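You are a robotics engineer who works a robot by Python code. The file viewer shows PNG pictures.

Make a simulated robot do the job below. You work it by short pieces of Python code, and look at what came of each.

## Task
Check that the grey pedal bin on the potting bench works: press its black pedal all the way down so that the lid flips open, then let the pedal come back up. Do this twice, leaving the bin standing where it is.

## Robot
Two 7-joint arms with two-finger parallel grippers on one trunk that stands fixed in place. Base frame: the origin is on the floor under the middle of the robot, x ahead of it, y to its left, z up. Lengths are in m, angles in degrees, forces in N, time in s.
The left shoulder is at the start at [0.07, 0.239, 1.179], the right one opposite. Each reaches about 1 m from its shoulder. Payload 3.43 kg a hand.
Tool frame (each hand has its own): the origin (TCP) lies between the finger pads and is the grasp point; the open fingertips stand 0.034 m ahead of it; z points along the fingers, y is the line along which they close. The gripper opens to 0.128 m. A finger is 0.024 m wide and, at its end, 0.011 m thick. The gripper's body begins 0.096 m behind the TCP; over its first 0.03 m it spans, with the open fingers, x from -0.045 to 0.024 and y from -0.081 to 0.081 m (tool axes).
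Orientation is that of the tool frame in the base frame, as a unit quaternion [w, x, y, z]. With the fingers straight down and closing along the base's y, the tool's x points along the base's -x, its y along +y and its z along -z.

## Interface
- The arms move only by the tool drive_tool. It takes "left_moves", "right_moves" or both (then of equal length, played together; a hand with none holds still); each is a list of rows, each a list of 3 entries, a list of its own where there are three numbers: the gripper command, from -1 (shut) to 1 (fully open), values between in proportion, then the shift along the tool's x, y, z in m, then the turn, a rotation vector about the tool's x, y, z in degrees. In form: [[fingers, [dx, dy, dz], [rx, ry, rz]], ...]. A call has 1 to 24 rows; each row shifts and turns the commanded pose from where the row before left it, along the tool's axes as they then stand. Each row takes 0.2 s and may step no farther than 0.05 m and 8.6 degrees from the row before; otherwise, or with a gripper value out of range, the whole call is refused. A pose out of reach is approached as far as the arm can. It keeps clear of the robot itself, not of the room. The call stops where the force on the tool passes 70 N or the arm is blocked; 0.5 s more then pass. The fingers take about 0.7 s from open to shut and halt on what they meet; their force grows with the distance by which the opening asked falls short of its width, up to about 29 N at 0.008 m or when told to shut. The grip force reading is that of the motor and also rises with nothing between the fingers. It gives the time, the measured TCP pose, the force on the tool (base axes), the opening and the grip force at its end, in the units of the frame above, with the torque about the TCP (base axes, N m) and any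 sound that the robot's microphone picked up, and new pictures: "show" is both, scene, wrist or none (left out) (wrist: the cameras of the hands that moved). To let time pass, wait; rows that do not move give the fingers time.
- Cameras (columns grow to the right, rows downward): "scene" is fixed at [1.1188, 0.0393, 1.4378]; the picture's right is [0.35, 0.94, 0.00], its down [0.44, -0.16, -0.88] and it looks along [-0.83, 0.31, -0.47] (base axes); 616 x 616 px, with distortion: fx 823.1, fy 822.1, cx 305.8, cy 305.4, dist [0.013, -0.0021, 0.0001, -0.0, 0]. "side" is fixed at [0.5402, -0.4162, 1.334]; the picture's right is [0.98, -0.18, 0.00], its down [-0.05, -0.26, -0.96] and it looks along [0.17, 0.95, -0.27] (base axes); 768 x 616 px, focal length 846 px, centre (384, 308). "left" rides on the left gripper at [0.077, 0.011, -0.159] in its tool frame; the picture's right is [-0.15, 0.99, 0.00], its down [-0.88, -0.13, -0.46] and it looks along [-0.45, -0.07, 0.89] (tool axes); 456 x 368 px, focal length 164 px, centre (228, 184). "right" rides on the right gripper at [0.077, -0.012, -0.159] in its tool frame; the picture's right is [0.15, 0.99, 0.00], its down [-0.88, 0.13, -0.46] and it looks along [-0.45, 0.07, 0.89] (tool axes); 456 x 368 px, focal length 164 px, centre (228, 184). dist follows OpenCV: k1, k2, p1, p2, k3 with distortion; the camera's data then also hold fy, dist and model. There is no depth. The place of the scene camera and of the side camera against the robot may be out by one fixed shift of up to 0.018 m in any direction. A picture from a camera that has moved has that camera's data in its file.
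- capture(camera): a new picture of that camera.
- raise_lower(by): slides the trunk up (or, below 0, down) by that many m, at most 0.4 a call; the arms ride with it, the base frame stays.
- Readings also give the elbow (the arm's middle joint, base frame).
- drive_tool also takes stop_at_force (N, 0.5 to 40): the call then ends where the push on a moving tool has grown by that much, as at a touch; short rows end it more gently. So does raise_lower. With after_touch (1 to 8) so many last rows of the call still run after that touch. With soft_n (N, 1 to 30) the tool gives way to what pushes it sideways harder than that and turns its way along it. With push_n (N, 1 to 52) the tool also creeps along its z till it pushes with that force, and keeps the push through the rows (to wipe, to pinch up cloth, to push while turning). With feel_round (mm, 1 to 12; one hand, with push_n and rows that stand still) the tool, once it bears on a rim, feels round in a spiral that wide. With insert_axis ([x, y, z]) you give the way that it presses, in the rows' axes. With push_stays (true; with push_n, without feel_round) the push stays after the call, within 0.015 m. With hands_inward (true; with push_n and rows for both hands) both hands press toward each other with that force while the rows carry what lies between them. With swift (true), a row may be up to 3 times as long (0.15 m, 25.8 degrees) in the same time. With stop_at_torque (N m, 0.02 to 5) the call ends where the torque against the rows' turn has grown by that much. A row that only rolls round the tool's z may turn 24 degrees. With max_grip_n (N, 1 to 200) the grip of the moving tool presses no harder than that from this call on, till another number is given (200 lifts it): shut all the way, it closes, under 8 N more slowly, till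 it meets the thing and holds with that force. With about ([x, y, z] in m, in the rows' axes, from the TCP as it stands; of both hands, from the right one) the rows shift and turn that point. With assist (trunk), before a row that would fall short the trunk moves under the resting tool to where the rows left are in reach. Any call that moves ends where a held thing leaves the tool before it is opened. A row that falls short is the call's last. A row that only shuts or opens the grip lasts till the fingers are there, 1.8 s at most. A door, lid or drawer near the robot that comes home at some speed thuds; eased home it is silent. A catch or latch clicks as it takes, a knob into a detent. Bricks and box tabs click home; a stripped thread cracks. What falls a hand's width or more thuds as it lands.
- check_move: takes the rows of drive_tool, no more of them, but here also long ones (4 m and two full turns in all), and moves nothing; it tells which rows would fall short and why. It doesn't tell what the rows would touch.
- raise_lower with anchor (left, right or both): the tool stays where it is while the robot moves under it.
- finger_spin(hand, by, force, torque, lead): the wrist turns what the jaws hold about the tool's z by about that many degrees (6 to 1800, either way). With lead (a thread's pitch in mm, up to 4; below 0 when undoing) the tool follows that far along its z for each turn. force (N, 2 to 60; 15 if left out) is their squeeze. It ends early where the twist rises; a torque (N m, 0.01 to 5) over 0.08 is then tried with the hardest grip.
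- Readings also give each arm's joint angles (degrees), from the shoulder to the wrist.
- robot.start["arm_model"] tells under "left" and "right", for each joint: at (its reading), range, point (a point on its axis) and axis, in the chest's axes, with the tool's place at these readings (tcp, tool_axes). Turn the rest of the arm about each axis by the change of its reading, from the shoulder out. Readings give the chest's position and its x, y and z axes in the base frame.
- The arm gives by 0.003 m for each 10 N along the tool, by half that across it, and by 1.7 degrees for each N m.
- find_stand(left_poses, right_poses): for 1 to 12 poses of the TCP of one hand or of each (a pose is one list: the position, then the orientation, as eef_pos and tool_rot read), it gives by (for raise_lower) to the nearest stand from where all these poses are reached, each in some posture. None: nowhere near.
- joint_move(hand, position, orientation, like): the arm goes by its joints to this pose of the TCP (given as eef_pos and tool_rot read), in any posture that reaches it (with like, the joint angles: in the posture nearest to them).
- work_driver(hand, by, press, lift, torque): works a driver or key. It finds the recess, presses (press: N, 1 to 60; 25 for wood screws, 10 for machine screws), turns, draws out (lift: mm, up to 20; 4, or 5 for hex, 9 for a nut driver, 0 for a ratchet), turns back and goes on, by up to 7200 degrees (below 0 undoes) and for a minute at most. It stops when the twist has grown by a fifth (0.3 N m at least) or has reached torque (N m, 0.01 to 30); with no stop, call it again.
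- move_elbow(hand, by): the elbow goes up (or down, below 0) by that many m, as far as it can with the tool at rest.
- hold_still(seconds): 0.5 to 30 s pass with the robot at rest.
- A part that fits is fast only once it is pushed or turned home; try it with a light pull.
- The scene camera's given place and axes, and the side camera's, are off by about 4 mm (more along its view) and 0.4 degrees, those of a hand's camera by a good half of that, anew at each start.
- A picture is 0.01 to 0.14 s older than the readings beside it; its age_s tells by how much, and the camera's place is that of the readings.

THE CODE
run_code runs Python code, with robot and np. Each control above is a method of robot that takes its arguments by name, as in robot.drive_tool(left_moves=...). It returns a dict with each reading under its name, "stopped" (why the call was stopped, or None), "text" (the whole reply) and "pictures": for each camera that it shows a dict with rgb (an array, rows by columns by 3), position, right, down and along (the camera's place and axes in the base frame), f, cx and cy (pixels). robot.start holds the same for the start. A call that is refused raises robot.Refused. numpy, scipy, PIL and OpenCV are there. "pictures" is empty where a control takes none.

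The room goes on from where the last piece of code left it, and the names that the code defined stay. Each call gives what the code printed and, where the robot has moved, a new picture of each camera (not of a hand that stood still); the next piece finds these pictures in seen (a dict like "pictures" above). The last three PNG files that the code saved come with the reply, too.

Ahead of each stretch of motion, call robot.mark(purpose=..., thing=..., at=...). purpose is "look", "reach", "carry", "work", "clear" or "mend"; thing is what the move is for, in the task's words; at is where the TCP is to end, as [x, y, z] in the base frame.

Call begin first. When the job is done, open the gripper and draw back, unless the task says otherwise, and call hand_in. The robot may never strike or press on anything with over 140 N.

Request:
begin()

```text
The code runs in /workdir/runs/start0.
time: 0.0
left_eef_pos: [0.4139, 0.4385, 1.1508]
left_tool_rot: [0.0, 0.0, 1.0, -0.001]
left_ft_force: [-0.1, -0.4, -0.1]
left_ft_torque: [0.03, 0.01, -0.02]
left_gripper_width: 0.1282
left_gripper_force: 0.0
left_joint angles: [-5.6, 117.6, 21.2, 120.4, -59.2, 87.8, -143.6]
left_elbow: [0.12, 0.6151, 1.3846]
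right_eef_pos: [0.6831, 0.0517, 1.2243]
right_tool_rot: [0.0, 0.001, 1.0, -0.001]
right_ft_force: [0.2, -0.4, -0.5]
right_ft_torque: [-0.03, 0.0, 0.0]
right_gripper_width: 0.128
right_gripper_force: 0.0
right_joint angles: [111.7, -3.3, -81.1, 46.2, -79.0, 110.0, -126.8]
right_elbow: [0.4639, -0.184, 1.3438]
trunk travel left (down, up): [-0.659, 0.281]
chest position: [0.0048, 0.0025, 1.1784]
chest axes: [[1.0, 0.0, -0.0036], [0.0, 1.0, -0.0021], [0.0036, 0.0021, 1.0]]
at 0 s; pictures: scene, right, left, side
```

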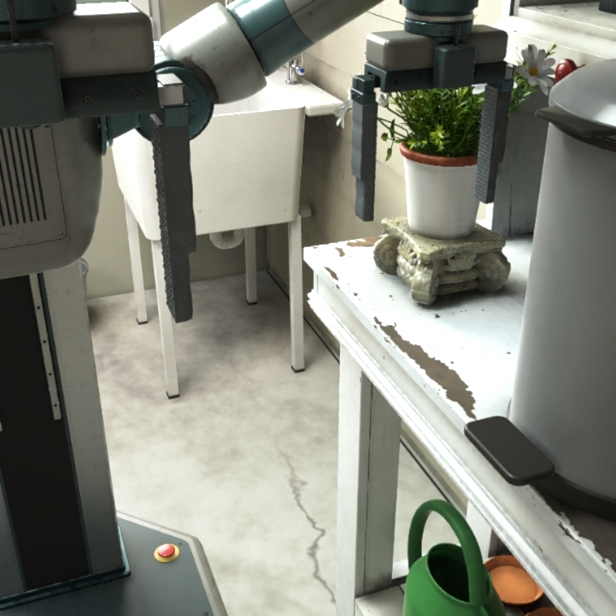

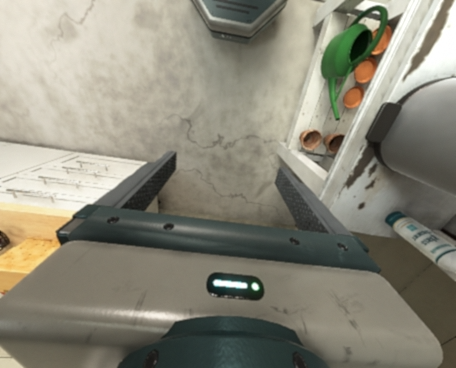

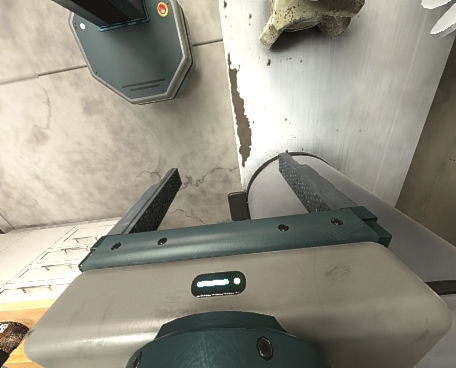

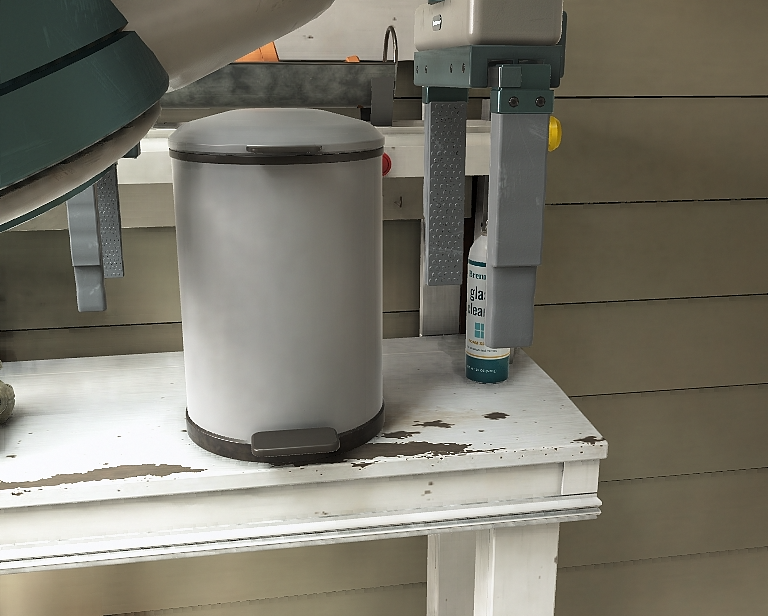

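```python
from PIL import Image
import cv2
P=robot.start['pictures']
for k,v in P.items():
    print(k,{a:b for a,b in v.items() if a!='rgb'})
def crop(p,box,s,name):
    im=Image.fromarray(p['rgb']).crop(box)
    im=im.resize((im.width*s,im.height*s),Image.BICUBIC); im.save(name)
crop(P['scene'],(440,390,600,530),6,'a.png')
crop(P['side'],(230,400,370,490),7,'b.png')
crop(P['right'],(340,70,456,190),7,'c.png')
print(robot.start['arm_model'])
```

```text
scene {'position': array([1.1188, 0.0393, 1.4378]), 'right': array([0.3495, 0.937 , 0.    ]), 'down': array([ 0.438 , -0.1634, -0.884 ]), 'along': array([-0.8283,  0.3089, -0.4675]), 'f': 823.1, 'cx': 305.8, 'cy': 305.4, 'fy': 822.1, 'dist': array([ 0.013 , -0.0021,  0.0001, -0.    ,  0.    ]), 'model': 'radial', 'age_s': 0.08}
right {'position': array([0.6068, 0.0405, 1.383 ]), 'right': array([-1.458e-01,  9.893e-01, -9.000e-04]), 'down': array([0.8813, 0.1302, 0.4543]), 'along': array([ 0.4494,  0.0654, -0.8909]), 'f': 163.8, 'cx': 228.0, 'cy': 184.0, 'age_s': 0.051}
left {'position': array([0.3364, 0.4515, 1.3092]), 'right': array([ 1.464e-01,  9.893e-01, -7.000e-04]), 'down': array([ 0.8805, -0.13  ,  0.4557]), 'along': array([ 0.4507, -0.0673, -0.8901]), 'f': 163.8, 'cx': 228.0, 'cy': 184.0, 'age_s': 0.05}
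side {'position': array([ 0.5402, -0.4162,  1.334 ]), 'right': array([ 0.9839, -0.179 ,  0.    ]), 'down': array([-0.0477, -0.2623, -0.9638]), 'along': array([ 0.1725,  0.9482, -0.2666]), 'f': 846.2, 'cx': 384.0, 'cy': 308.0, 'age_s': 0.071}
{'left': {'at': [-5.57, 117.6, 21.19, 120.39, -59.22, 87.83, -143.63], 'range': [[-66.0, 170.0], [-23.0, 147.0], [-147.0, 147.0], [2.0, 144.0], [-164.0, 164.0], [-115.0, 115.0], [-172.0, 172.0]], 'point': [[0.0657, 0.1608, 0.0009], [0.0657, 0.237, 0.0011], [0.0713, 0.3507, 0.0606], [0.1156, 0.6107, 0.2071], [0.2193, 0.569, 0.2202], [0.4035, 0.4334, 0.2122], [0.4038, 0.4335, 0.1572]], 'axis': [[0.0, -1.0, -0.0021], [0.9956, 0.0002, -0.0934], [-0.0433, -0.8852, -0.4631], [0.2826, 0.4338, -0.8555], [-0.8047, 0.5927, 0.0347], [0.5932, 0.805, 0.0061], [-0.0062, -0.003, 1.0]], 'slides': [False, False, False, False, False, False, False], 'tcp': [0.4049, 0.4341, -0.0238], 'tool_axes': [[-1.0, 0.0004, -0.0062], [0.0004, 1.0, 0.003], [0.0062, 0.003, -1.0]]}, 'right': {'at': [111.65, -3.29, -81.09, 46.23, -78.98, 109.96, -126.76], 'range': [[-66.0, 170.0], [-23.0, 147.0], [-147.0, 147.0], [2.0, 144.0], [-164.0, 164.0], [-115.0, 115.0], [-172.0, 172.0]], 'point': [[0.0657, -0.1658, 0.0003], [0.0657, -0.2419, 0.0001], [0.1848, -0.2346, 0.0479], [0.4591, -0.1855, 0.1635], [0.5439, -0.1255, 0.2068], [0.6724, 0.0464, 0.2863], [0.6727, 0.0466, 0.2313]], 'axis': [[0.0, -1.0, -0.0021], [0.3723, 0.0019, -0.9281], [0.9266, 0.0566, 0.3718], [-0.3596, -0.1565, 0.9199], [0.5613, 0.7512, 0.3473], [-0.8004, 0.5995, -0.003], [0.0061, 0.0032, -1.0]], 'slides': [False, False, False, False, False, False, False], 'tcp': [0.6738, 0.0472, 0.0503], 'tool_axes': [[-1.0, 0.0013, -0.0061], [0.0013, 1.0, 0.0032], [0.0061, 0.0032, -1.0]]}}
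at 0 s; pictures: a.png, b.png, c.png
```

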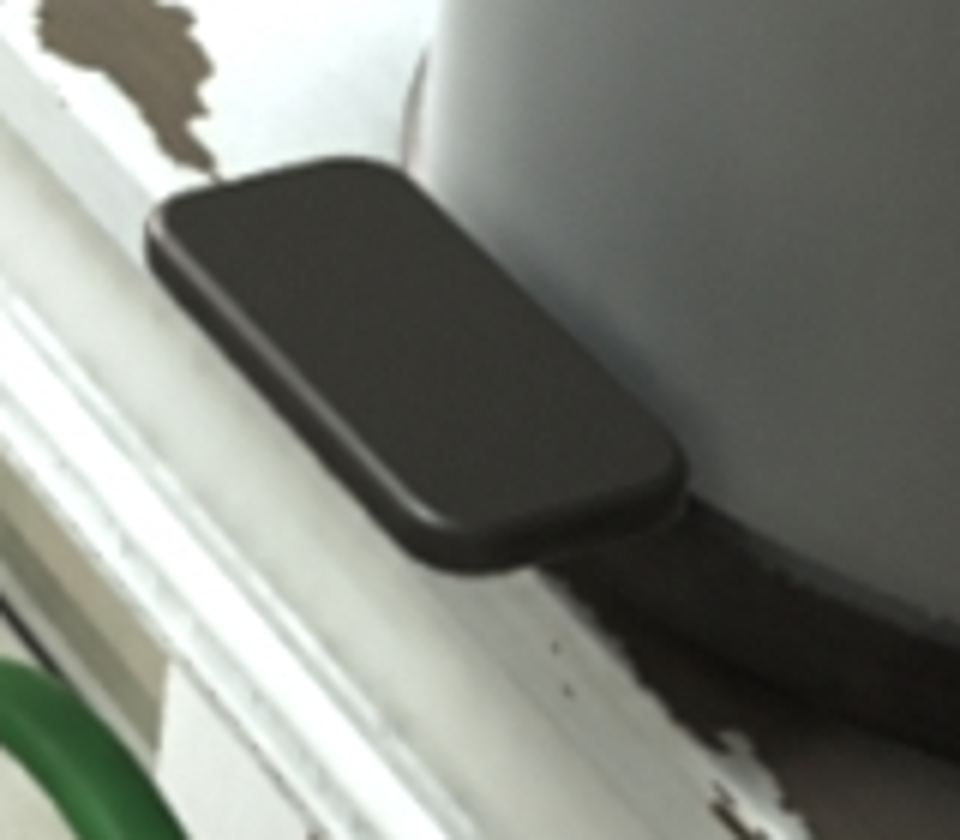

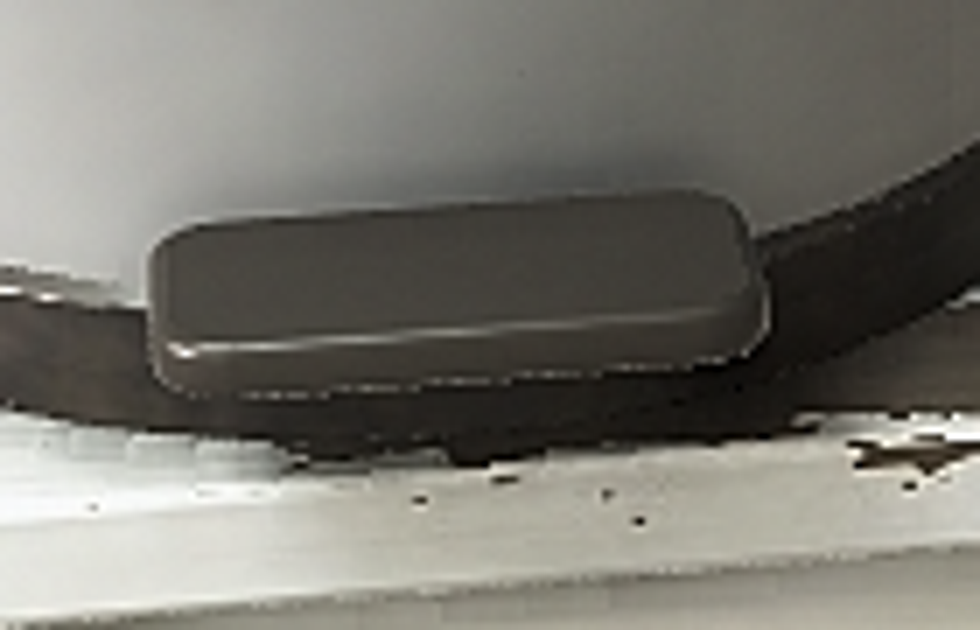

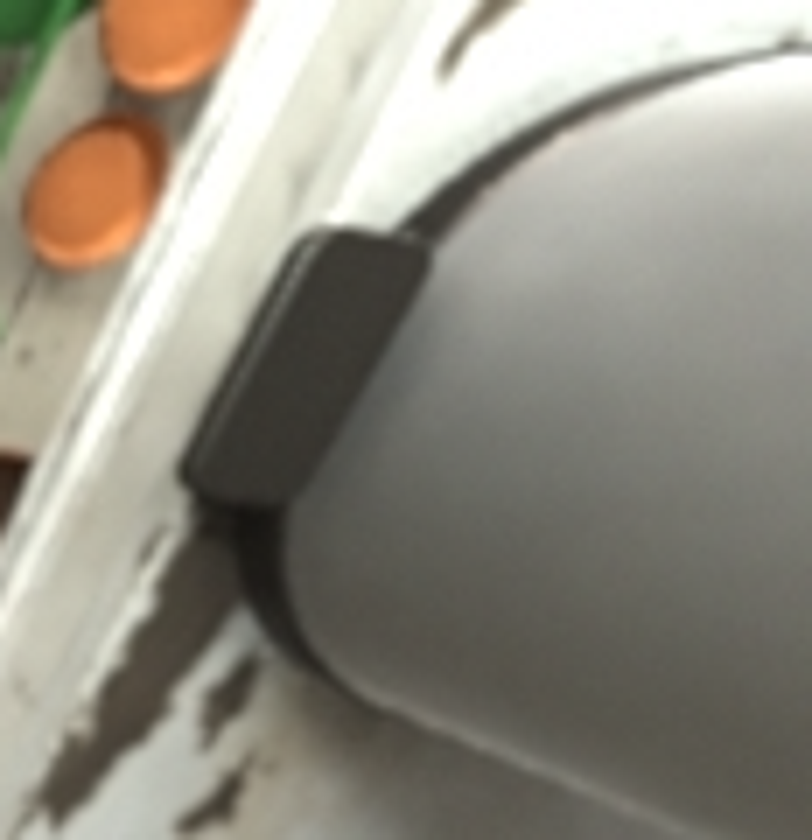

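```python
def ray(p,u,v):
    if 'dist' in p:
        K=np.array([[p['f'],0,p['cx']],[0,p['fy'],p['cy']],[0,0,1]])
        x,y=cv2.undistortPoints(np.array([[[u,v]]],float),K,np.array(p['dist']))[0,0]
    else: x,y=(u-p['cx'])/p['f'],(v-p['cy'])/p['f']
    d=p['along']+x*p['right']+y*p['down']
    return np.array(p['position']),d/np.linalg.norm(d)
def tri(*rs):
    A=np.zeros((3,3));b=np.zeros(3)
    for o,d in rs:
        M=np.eye(3)-np.outer(d,d);A+=M;b+=M@o
    x=np.linalg.solve(A,b)
    return x.round(4),[round(float(np.linalg.norm(np.cross(x-o,d))),4) for o,d in rs]
def proj(p,X):
    d=np.array(X)-p['position'];z=d@p['along']
    return np.array([p['cx']+p['f']*(d@p['right'])/z,p['cy']+p.get('fy',p['f'])*(d@p['down'])/z])
def onz(r,z):
    o,d=r;return (o+d*(z-o[2])/d[2]).round(4)
S=[(135,207),(380,140),(705,470),(450,545)]
D=[(155,355),(155,225),(735,185),(765,305)]
Rr=[(312,222),(440,240),(280,512),(185,490)]
for s,d,r in zip(S,D,Rr):
    a=ray(P['scene'],440+s[0]/6,390+s[1]/6);b=ray(P['side'],230+d[0]/7,400+d[1]/7);c=ray(P['right'],340+r[0]/7,70+r[1]/7)
    print(tri(a,b),tri(a,b,c))
print('lip left',tri(ray(P['scene'],536,114),ray(P['side'],247,148)))
# left fingertips
for k in ['left','right']:
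  tcp=np.array(robot.start[k+'_eef_pos'])
  for sy in(-1,1):
    X=tcp+[0,sy*0.0695,-0.034]
    print(k,sy,proj(P['scene'],X),proj(P['side'],X))
crop(P['scene'],(330,20,616,250),4,'a.png')
crop(P['side'],(50,80,420,330),3,'b.png')
crop(P['left'],(200,120,456,300),4,'c.png')
```

```text
(array([0.5497, 0.4169, 0.9514]), [0.001, 0.001]) (array([0.5526, 0.4115, 0.952 ]), [0.0047, 0.0026, 0.006])
(array([0.5508, 0.4626, 0.9534]), [0.0018, 0.0018]) (array([0.5528, 0.4573, 0.9533]), [0.0055, 0.0013, 0.0061])
(array([0.6428, 0.461 , 0.9538]), [0.0019, 0.0019]) (array([0.6451, 0.4548, 0.9543]), [0.006, 0.0021, 0.0067])
(array([0.6422, 0.4168, 0.9524]), [0.0014, 0.0014]) (array([0.6436, 0.4131, 0.9528]), [0.0037, 0.0011, 0.004])
lip left (array([0.5591, 0.4484, 1.2623]), [0.0007, 0.0007])
left -1 [367.41709047 227.83556355] [ 96.94462809 318.19360204]
left 1 [486.40566442 210.37644301] [115.33426752 282.9085104 ]
right -1 [-63.247403   372.18339527] [517.03025854 360.1889723 ]
right 1 [181.92085593 329.26706095] [449.63097488 294.2865174 ]
at 0 s; pictures: a.png, b.png, c.png
```

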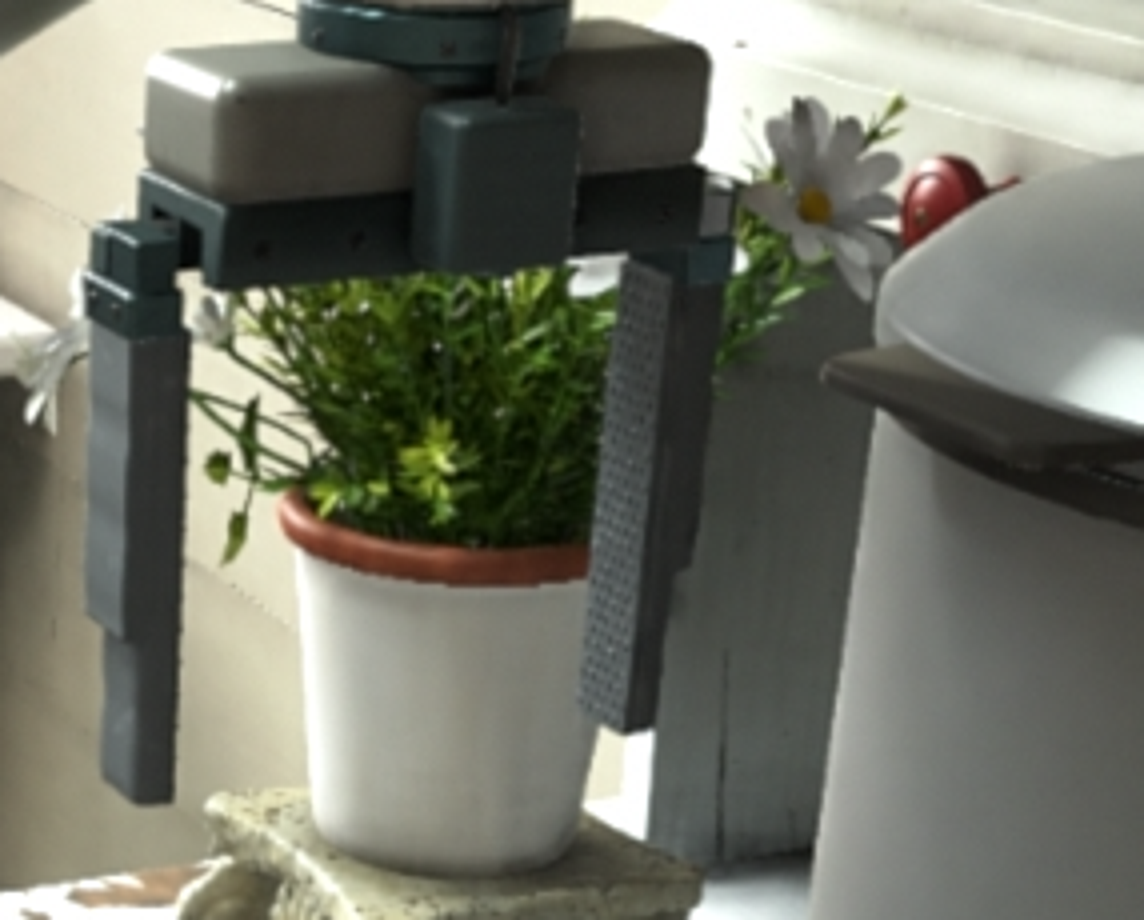

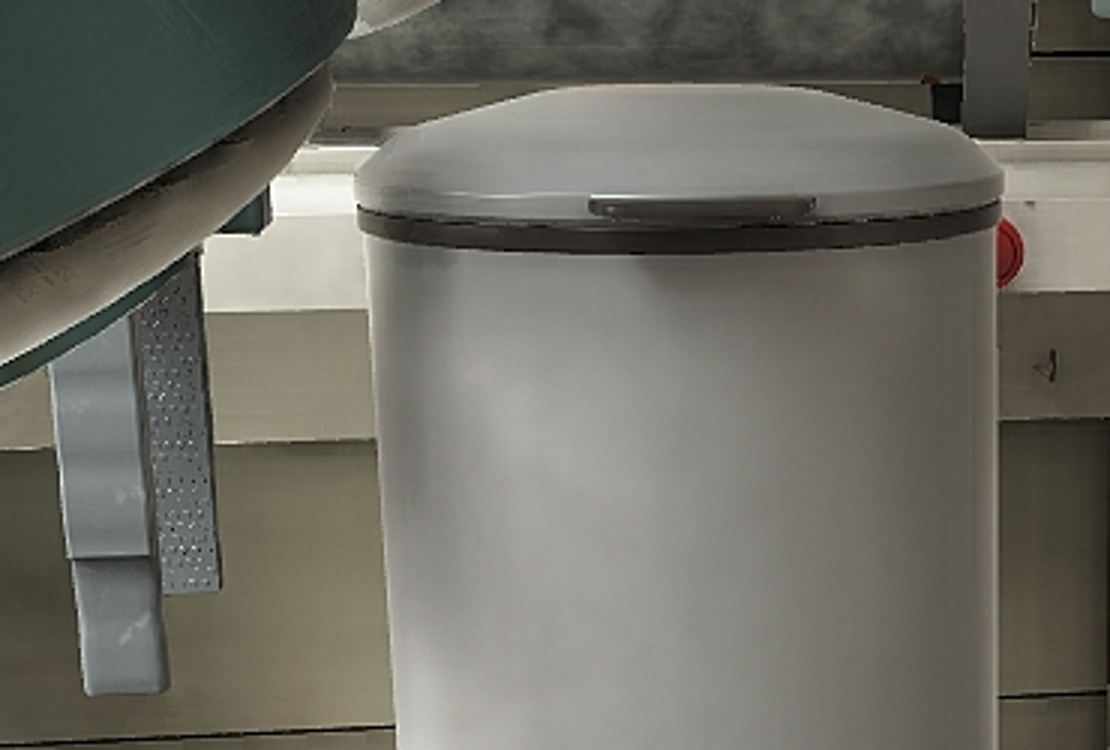

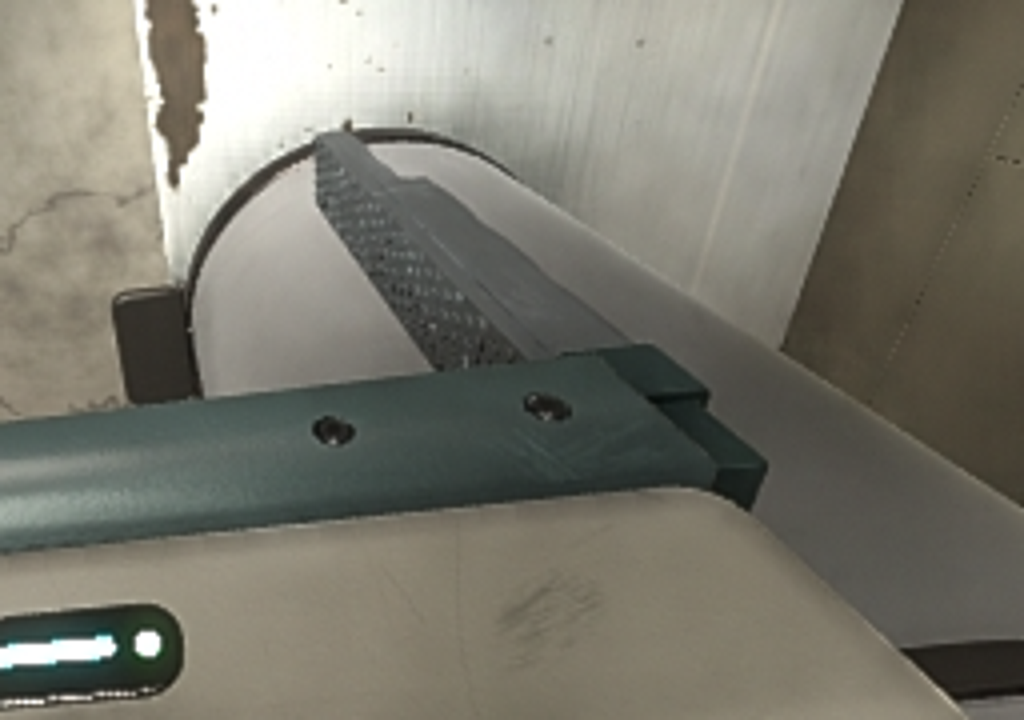

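```python
L=np.array(robot.start['left_eef_pos']);R_=np.array(robot.start['right_eef_pos'])
for X,s,d in [(L+[0,-.0695,-.034],(365,218.7),(92,310)),(L+[0,.0695,-.034],(485,200.5),(112,276)),(R_+[0,.0695,-.034],(180,317),(444,284))]:
    t=tri(ray(P['scene'],*s),ray(P['side'],*d));print(t,X-t[0])
# hand-camera only
print(tri(ray(P['left'],200+112/4,120+292/4),ray(P['right'],340+312/7,70+222/7)))
print(tri(ray(P['left'],200+186/4,120+285/4),ray(P['right'],340+440/7,70+240/7)))
# bench chip end
print('chip',tri(ray(P['scene'],476,419),ray(P['side'],206,470)), tri(ray(P['left'],200+175/4,120+187/4),ray(P['right'],340+442/7,70+78/7)))
for uv in [(607,442),(300,470),(10,495)]: print(onz(ray(P['side'],*uv),0.91))
for uv in [(305,249),(440,400),(610,570)]: print(onz(ray(P['scene'],*uv),0.91))
for uv in [(186,425),(385,415),(168,150),(385,150),(280,108)]:
    o,d=ray(P['side'],*uv);print(o+d*(0.585-o[1])/d[1])
for k in P: Image.fromarray(P[k]['rgb']).resize((P[k]['rgb'].shape[1]*2,P[k]['rgb'].shape[0]*2),Image.BICUBIC).save(k+'.png')
```

```text
(array([0.4104, 0.3675, 1.1254]), [0.0002, 0.0002]) [ 0.0035  0.0015 -0.0086]
(array([0.4109, 0.5067, 1.1259]), [0.0011, 0.0011]) [ 0.003   0.0013 -0.0091]
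(array([0.6793, 0.1214, 1.1972]), [0.0004, 0.0004]) [ 0.0038 -0.0002 -0.0069]
(array([0.5533, 0.4194, 0.9338]), [0.0004, 0.0004])
(array([0.5531, 0.4675, 0.935 ]), [0.0011, 0.0011])
chip (array([0.4983, 0.4673, 0.9098]), [0.0018, 0.0018]) (array([0.4996, 0.4697, 0.8978]), [0.0001, 0.0001])
[0.9693 0.4531 0.91  ]
[0.602  0.4445 0.91  ]
[0.2989 0.4408 0.91  ]
[0.0049 0.4534 0.91  ]
[0.4502 0.4499 0.91  ]
[0.726  0.4621 0.91  ]
[0.47268968 0.585      0.91427597]
[0.72365915 0.585      0.90884983]
[0.4732438  0.585      1.25081967]
[0.72354478 0.585      1.24698983]
[0.60116303 0.585      1.29636007]
at 0 s; pictures: right.png, left.png, side.png
```

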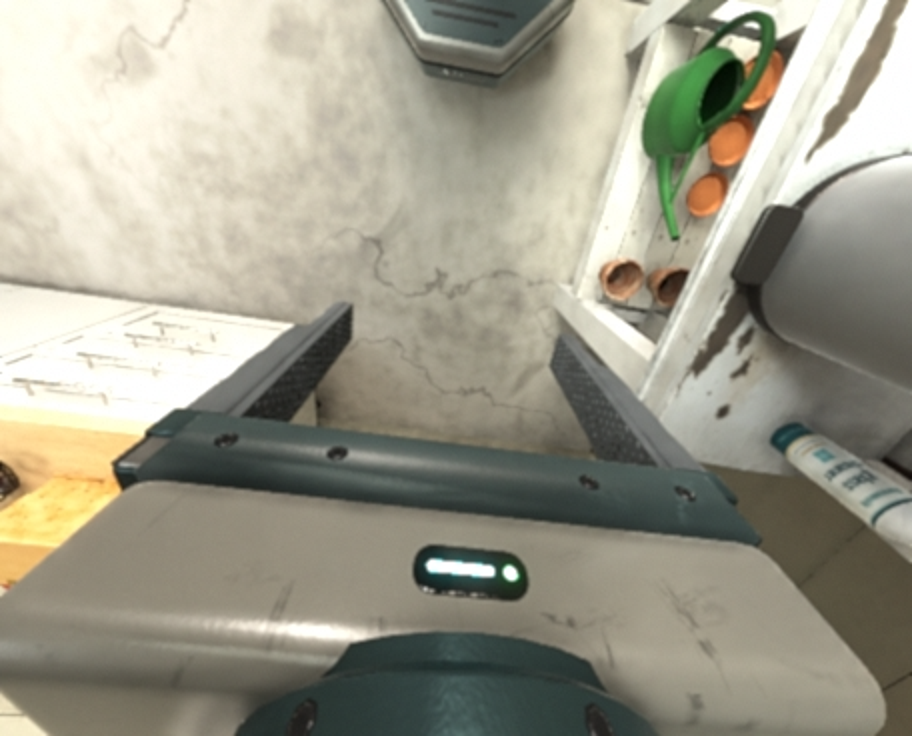

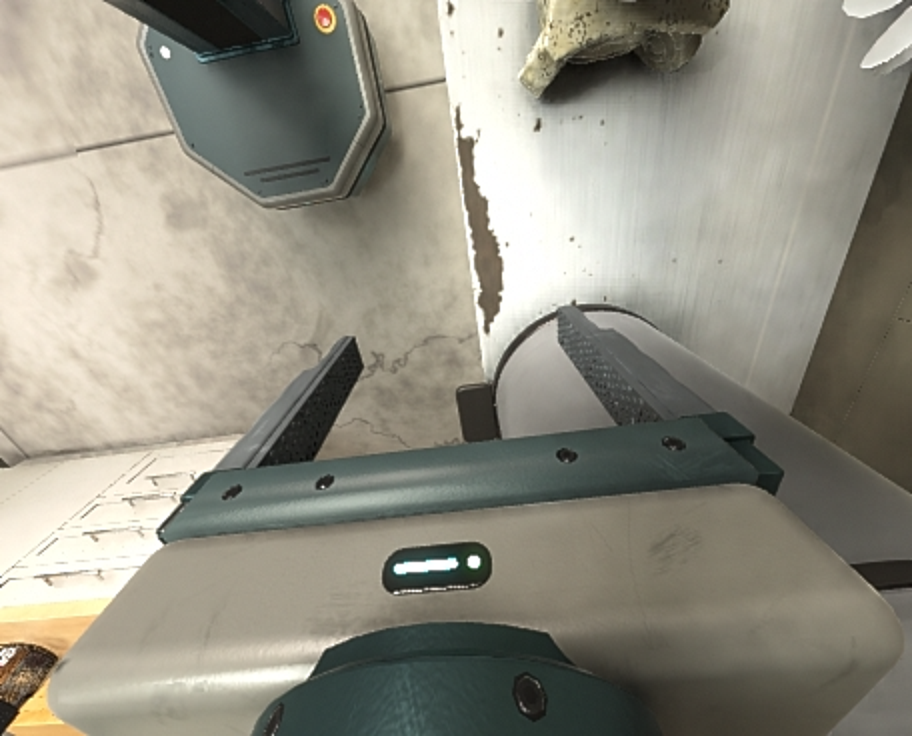

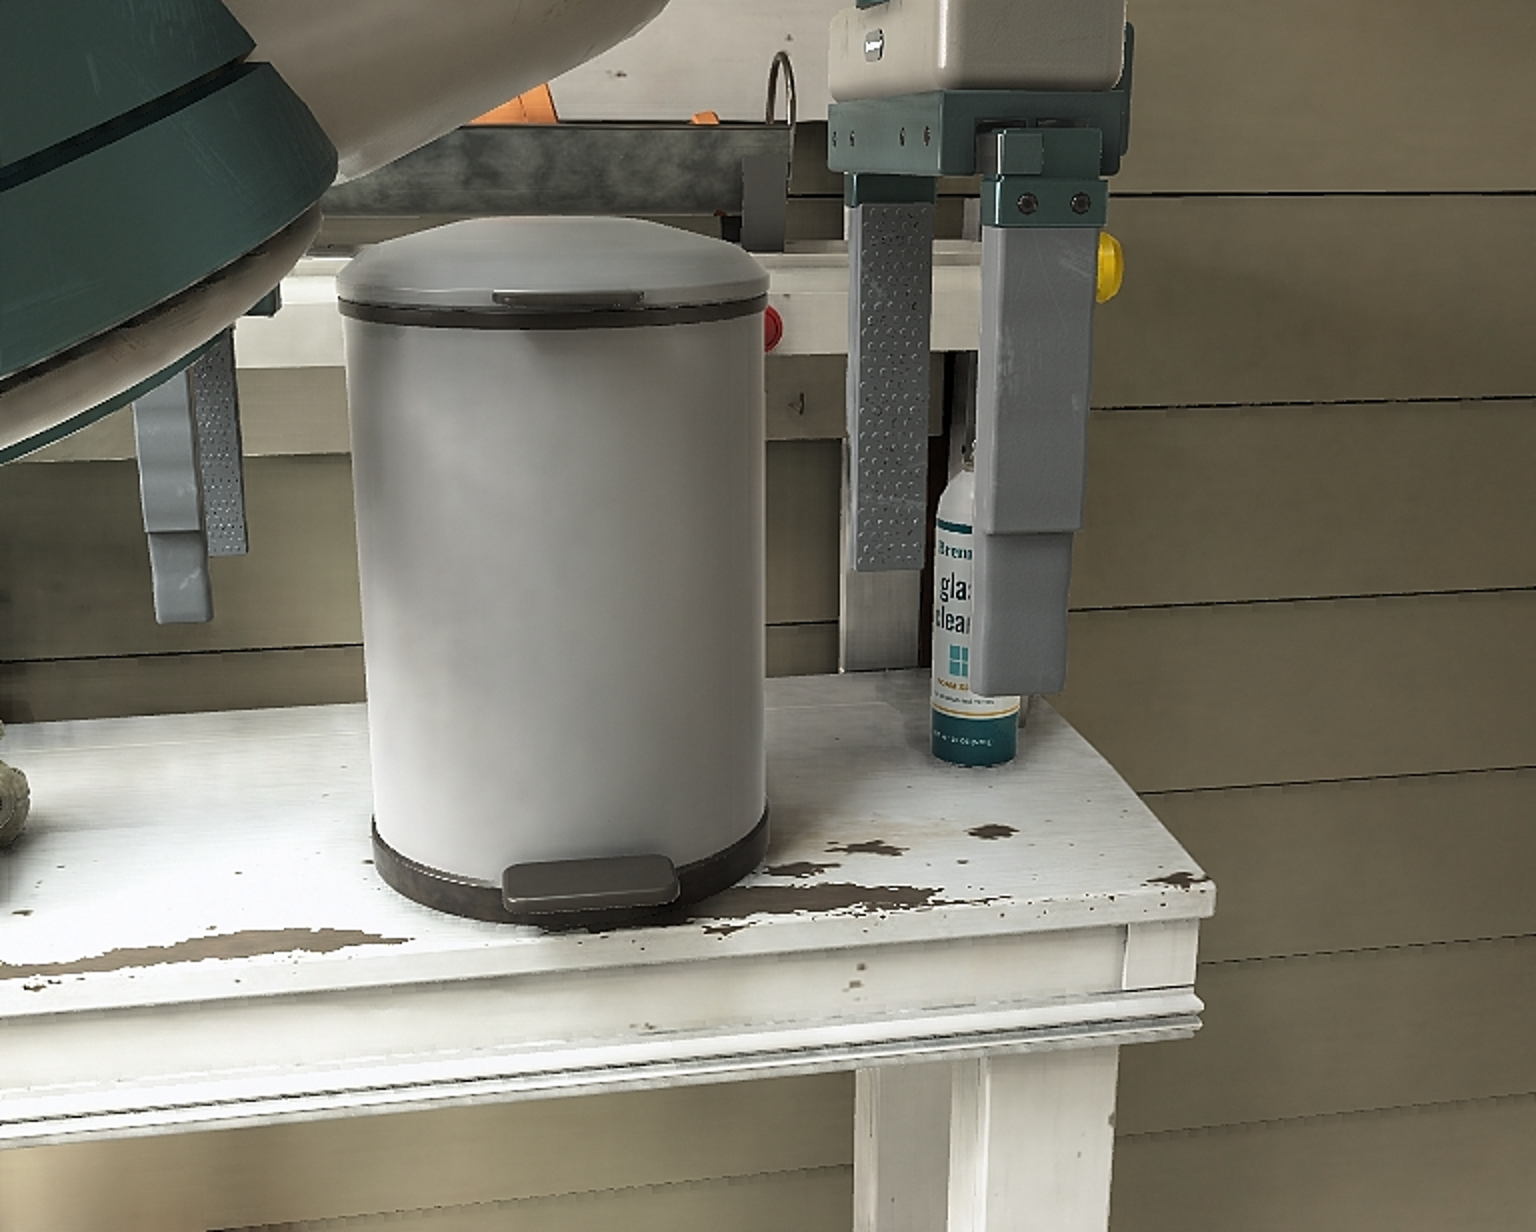

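```python
from scipy.spatial.transform import Rotation as Ro, Slerp
def q2R(q): return Ro.from_quat([q[1],q[2],q[3],q[0]])
def R2q(R): q=R.as_quat(); return [q[3],q[0],q[1],q[2]]
def rows_from(p,R,poses):
    rows=[]
    for g,p2,R2 in poses:
        rows.append([float(g),R.inv().apply(p2-p).tolist(),np.degrees((R.inv()*R2).as_rotvec()).tolist()]);p,R=p2,R2
    return rows
def ori(yaw,lean):
    u=np.array([np.cos(np.radians(yaw)),np.sin(np.radians(yaw)),0]);a=np.radians(lean)
    z=np.sin(a)*u+[0,0,-np.cos(a)];x=-np.cos(a)*u+[0,0,-np.sin(a)]
    return Ro.from_matrix(np.c_[x,np.cross(z,x),z])
p0=np.array(robot.start['right_eef_pos']);R0=q2R(robot.start['right_tool_rot'])
C=np.array([0.600,0.431,0.942]);tip=np.array([0.012,0,0.034])
for yaw,lean in [(60,28),(60,33),(55,35),(65,30),(70,30)]:
    R1=ori(yaw,lean);pc=C-R1.apply(tip)
    r=robot.check_move(right_moves=rows_from(p0,R0,[(-1,pc+[0,0,.03],R1),(-1,pc+[0,0,-.04],R1)]))
    print(yaw,lean,pc.round(3),r['text'])
```

```text
60 28 [0.597 0.426 0.978] right hand would fall short: row 1, 2 (row 1: joint 2 at its end (1 is at the shoulder); short by 0.082 m and 12.0 degrees; no clear posture reaches the last pose from here; it does with the tool turned by [13.0, -7.0, 0.0] degrees about the base axes; with assist the robot looks for a place from which the rows are in reach)
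60 33 [0.596 0.424 0.977] right hand would fall short: row 1, 2 (row 1: joint 2 at its end (1 is at the shoulder); short by 0.039 m and 6.0 degrees; no clear posture reaches the last pose from here; it does with the tool turned by [14.0, 2.0, 6.0] degrees about the base axes; with assist the robot looks for a place from which the rows are in reach)
55 35 [0.594 0.423 0.977] right hand would fall short: row 1, 2 (row 1: joint 2 at its end (1 is at the shoulder); short by 0.036 m and 5.0 degrees; no clear posture reaches the last pose from here; it does with the tool turned by [14.0, 1.0, 6.0] degrees about the base axes; with assist the robot looks for a place from which the rows are in reach)
65 30 [0.597 0.425 0.977] right hand would fall short: row 1, 2 (row 1: joint 2 at its end (1 is at the shoulder); short by 0.061 m and 10.0 degrees; no clear posture reaches the last pose from here; it does with the tool turned by [14.0, -6.0, 0.0] degrees about the base axes; with assist the robot looks for a place from which the rows are in reach)
70 30 [0.598 0.425 0.977] right hand would fall short: row 1, 2 (row 1: joint 2 at its end (1 is at the shoulder); short by 0.058 m and 10.0 degrees; no clear posture reaches the last pose from here; it does with the tool turned by [14.0, -5.0, 0.0] degrees about the base axes; with assist the robot looks for a place from which the rows are in reach)
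at 0 s; pictures: scene, side
```

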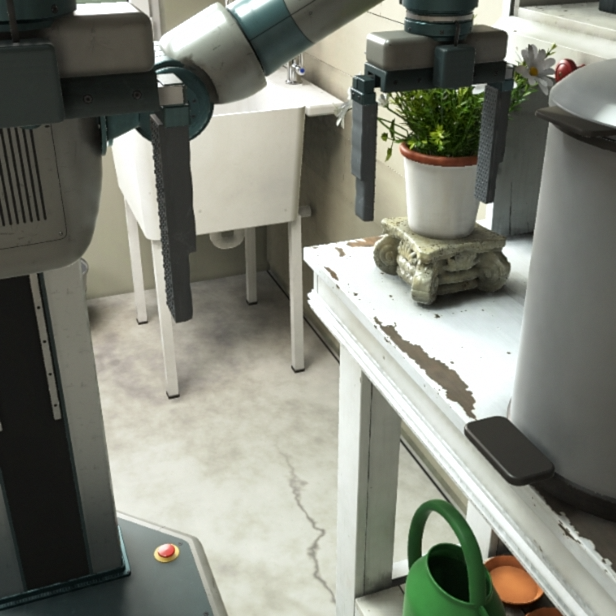

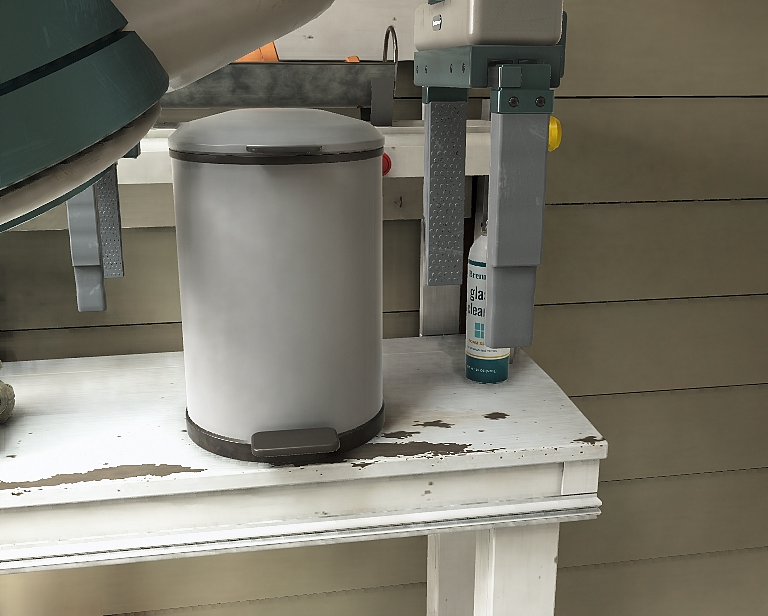

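```python
AM=robot.start['arm_model'];cp=np.array(robot.start['chest position']);ca=np.array(robot.start['chest axes']).T
def fk(h,q):
    m=AM[h];R=np.eye(3);t=np.zeros(3);pts=[]
    for i in range(7):
        p=np.array(m['point'][i]);a=np.array(m['axis'][i]);a=a/np.linalg.norm(a)
        pts.append(cp+ca@(R@p+t))
        Ri=Ro.from_rotvec(a*np.radians(q[i]-m['at'][i])).as_matrix()
        t=R@(p-Ri@p)+t;R=R@Ri
    return cp+ca@(R@np.array(m['tcp'])+t),Ro.from_matrix(ca@R@np.array(m['tool_axes']).T),pts
def ik(h,q,p,R):
    q=np.array(q,float)
    for it in range(30):
        p_,R__,_=fk(h,q);e=np.r_[p-p_,.3*(R*R__.inv()).as_rotvec()]
        if np.linalg.norm(e)<1e-4:break
        J=np.zeros((6,7))
        for i in range(7):
            q2=q.copy();q2[i]+=.1;a,b,_=fk(h,q2);J[:,i]=np.r_[a-p_,.3*(b*R__.inv()).as_rotvec()]/.1
        q+=np.clip(np.linalg.pinv(J)@e,-5,5);rg=np.array(AM[h]['range']);q=np.clip(q,rg[:,0],rg[:,1])
    return q,np.linalg.norm(e)
pl=np.array(robot.start['left_eef_pos']);Rl=q2R(robot.start['left_tool_rot'])
for h,ps,Rs,opts in [('right',p0,R0,[(65,42),(70,45),(75,45),(70,50),(80,50)]),('left',pl,Rl,[(90,25),(70,30),(60,35),(50,40),(45,45)])]:
  for yaw,lean in opts:
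    R1=ori(yaw,lean);pc=C-R1.apply(tip)
    r=robot.check_move(**{h+'_moves':rows_from(ps,Rs,[(-1,pc+[0,0,.03],R1),(-1,pc+[0,0,-.04],R1)])})
    q=AM[h]['at'];sl=Slerp([0,1],Ro.concatenate([Rs,R1]))
    for s in np.linspace(0,1,15): q,e=ik(h,q,ps+(pc-ps)*s,sl(s))
    pts=fk(h,q)[2]
    print(h,yaw,lean,q.round(),round(e,4),'elbow',pts[3].round(3),'wrist',pts[5].round(3),r['text'][:200])
```

```text
right 65 42 [  86.  -21.  -90.   63. -110.   51. -156.] 0.0 elbow [ 0.458 -0.056  1.153] wrist [0.527 0.275 1.151] every row is in reach
right 70 45 [  84.  -19.  -88.   64. -109.   47. -162.] 0.0 elbow [ 0.464 -0.07   1.139] wrist [0.538 0.26  1.141] every row is in reach
right 75 45 [  84.  -19.  -88.   62. -102.   46. -172.] 0.0036 elbow [ 0.464 -0.072  1.139] wrist [0.553 0.255 1.141] every row is in reach
right 70 50 [  83.  -16.  -89.   69. -114.   42. -158.] 0.0 elbow [ 0.47  -0.089  1.129] wrist [0.532 0.244 1.125] every row is in reach
right 80 50 [  86.  -16.  -94.   63.  -92.   36. -172.] 0.0467 elbow [ 0.472 -0.089  1.149] wrist [0.565 0.235 1.125] right hand would fall short: row 1, 2 (row 1: joint 7 at its end (1 is at the shoulder); short by 0.02 m and 4.0 degrees; another posture of the arm reaches the last pose; with assist the robot looks 
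left 90 25 [-49. 147.  24. 102. -78.  66. -42.] 0.0001 elbow [0.367 0.462 1.397] wrist [0.6   0.328 1.192] every row is in reach
left 70 30 [-46. 147.  21. 111. -92.  62. -48.] 0.0001 elbow [0.356 0.463 1.409] wrist [0.557 0.314 1.182] every row is in reach
left 60 35 [ -46.  145.   22.  117. -104.   63.  -46.] 0.0 elbow [0.351 0.472 1.406] wrist [0.528 0.305 1.17 ] every row is in reach
left 50 40 [ -48.  140.   25.  123. -118.   68.  -47.] 0.0 elbow [0.341 0.504 1.382] wrist [0.494 0.305 1.157] every row is in reach
left 45 45 [ -50.  137.   28.  127. -127.   74.  -47.] 0.0 elbow [0.338 0.521 1.363] wrist [0.471 0.302 1.141] every row is in reach
at 0 s; pictures: scene, side
```

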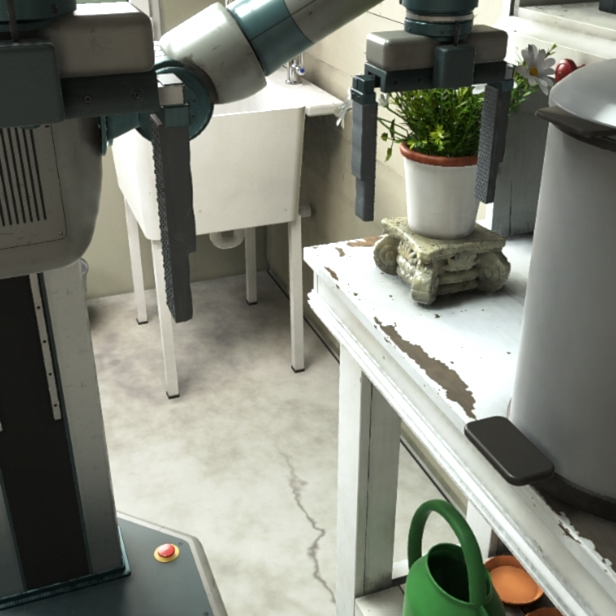

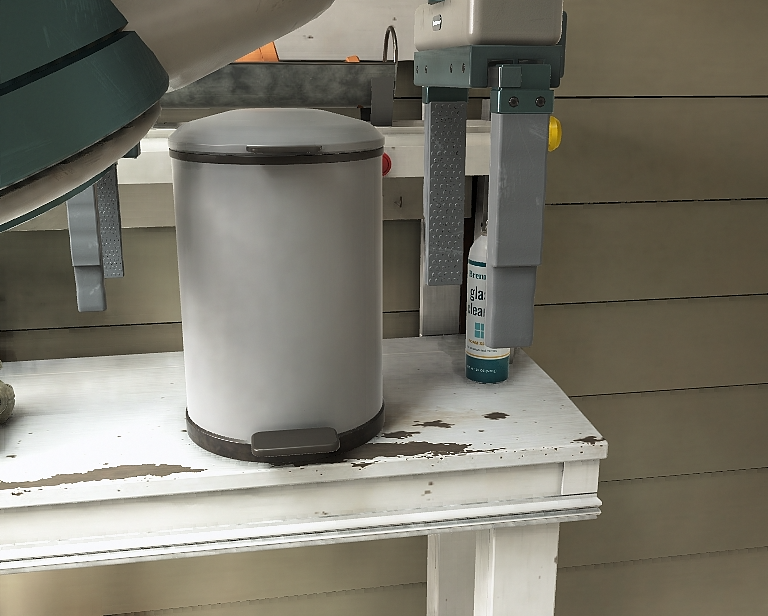

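```python
R1=ori(68,45);C=np.array([0.600,0.432,0.942]);pc=C-R1.apply(tip);ph=pc+[0,0,.02]
sl=Slerp([0,1],Ro.concatenate([R0,R1]))
N=16;poses=[]
B=[p0,p0+[-.03,.12,-.05],ph+[.01,-.04,.09],ph]
for i in range(1,N+1):
    t=i/N;s=.35*t+.65*(3*t*t-2*t**3)
    p=(1-s)**3*B[0]+3*s*(1-s)**2*B[1]+3*s*s*(1-s)*B[2]+s**3*B[3]
    poses.append((-1,p,sl(s)))
rows=rows_from(p0,R0,poses)
print(max(np.linalg.norm(r[1]) for r in rows),max(np.linalg.norm(r[2]) for r in rows))
c=robot.check_move(right_moves=rows);print(c['text'])
if 'every row is in reach' in c['text']:
    robot.mark(purpose='reach',thing='black pedal of the grey pedal bin',at=ph.tolist())
    r=robot.drive_tool(right_moves=rows);print(r['text'])
```

```text
0.04182563869075275 6.612026533942351
every row is in reach
time: 4.5
left_eef_pos: [0.4138, 0.4386, 1.1506]
left_tool_rot: [0.0, 0.0, 1.0, -0.001]
left_ft_force: [0.2, 0.3, 0.0]
left_ft_torque: [0.0, 0.01, 0.02]
left_gripper_width: 0.1282
left_gripper_force: 0.0
left_joint angles: [-5.7, 117.7, 21.3, 120.4, -59.1, 87.8, -143.6]
left_elbow: [0.1218, 0.6148, 1.3869]
right_eef_pos: [0.5925, 0.4173, 0.9942]
right_tool_rot: [0.319, -0.516, 0.766, 0.214]
right_ft_force: [0.0, 0.2, 0.0]
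right_ft_torque: [-0.01, 0.0, -0.01]
right_gripper_width: 0.0
right_gripper_force: 22.4
right_joint angles: [89.1, -18.3, -91.3, 67.2, -107.8, 46.1, -155.3]
right_elbow: [0.466, -0.0718, 1.1734]
right joints allow a turn about the tool's z of: [180.0, -20.0]
trunk travel left (down, up): [-0.659, 0.281]
chest position: [0.003, 0.0035, 1.1786]
chest axes: [[1.0, 0.0, -0.0034], [0.0, 1.0, -0.0028], [0.0034, 0.0028, 1.0]]
at 5 s; pictures: scene, right, side
```

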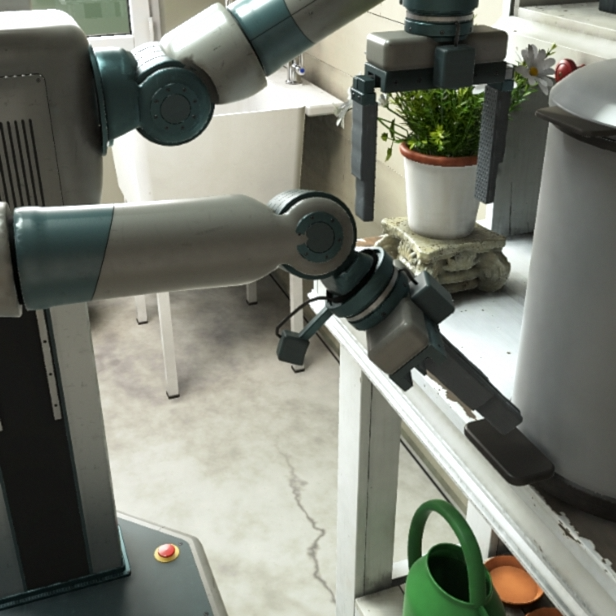

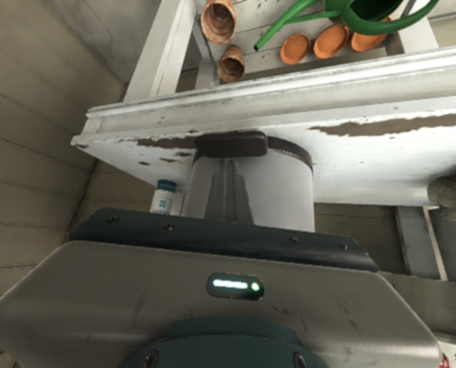

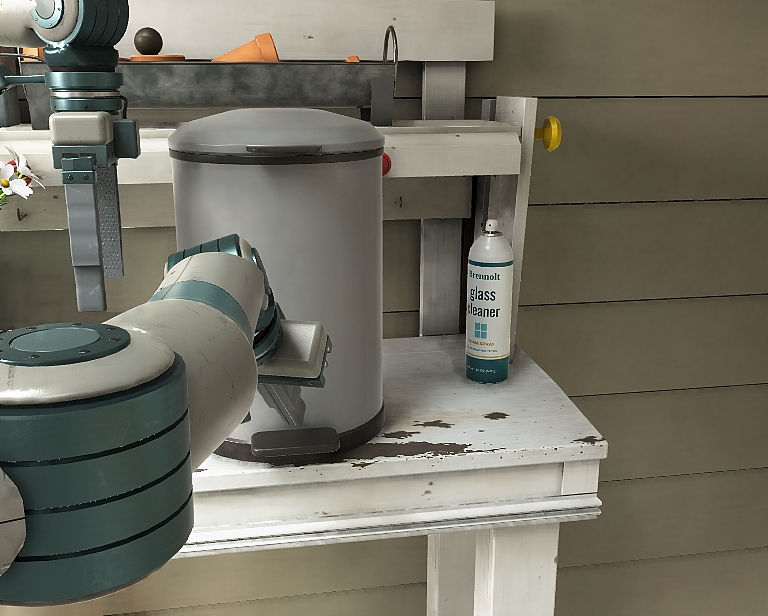

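```python
from PIL import ImageDraw
off=np.array([.0035,.001,-.008])
pn=np.array(r['right_eef_pos']);Rn=q2R(r['right_tool_rot'])
for k,box,s,n in [('scene',(440,370,600,530),6,'a.png'),('side',(230,380,370,490),7,'b.png')]:
    crop(seen[k],box,s,n);im=Image.open(n);d=ImageDraw.Draw(im)
    for dz,col in[(0,'red'),(-.019,'lime')]:
        for y in(-.011,.011):
            u=(proj(seen[k],pn+Rn.apply([.012,y,.034])+[0,0,dz]-off)-box[:2])*s
            d.ellipse([u[0]-4,u[1]-4,u[0]+4,u[1]+4],fill=col)
    im.save(n)
crop(seen['right'],(170,110,300,210),7,'c.png')
```

```text
at 5 s; pictures: a.png, b.png, c.png
```

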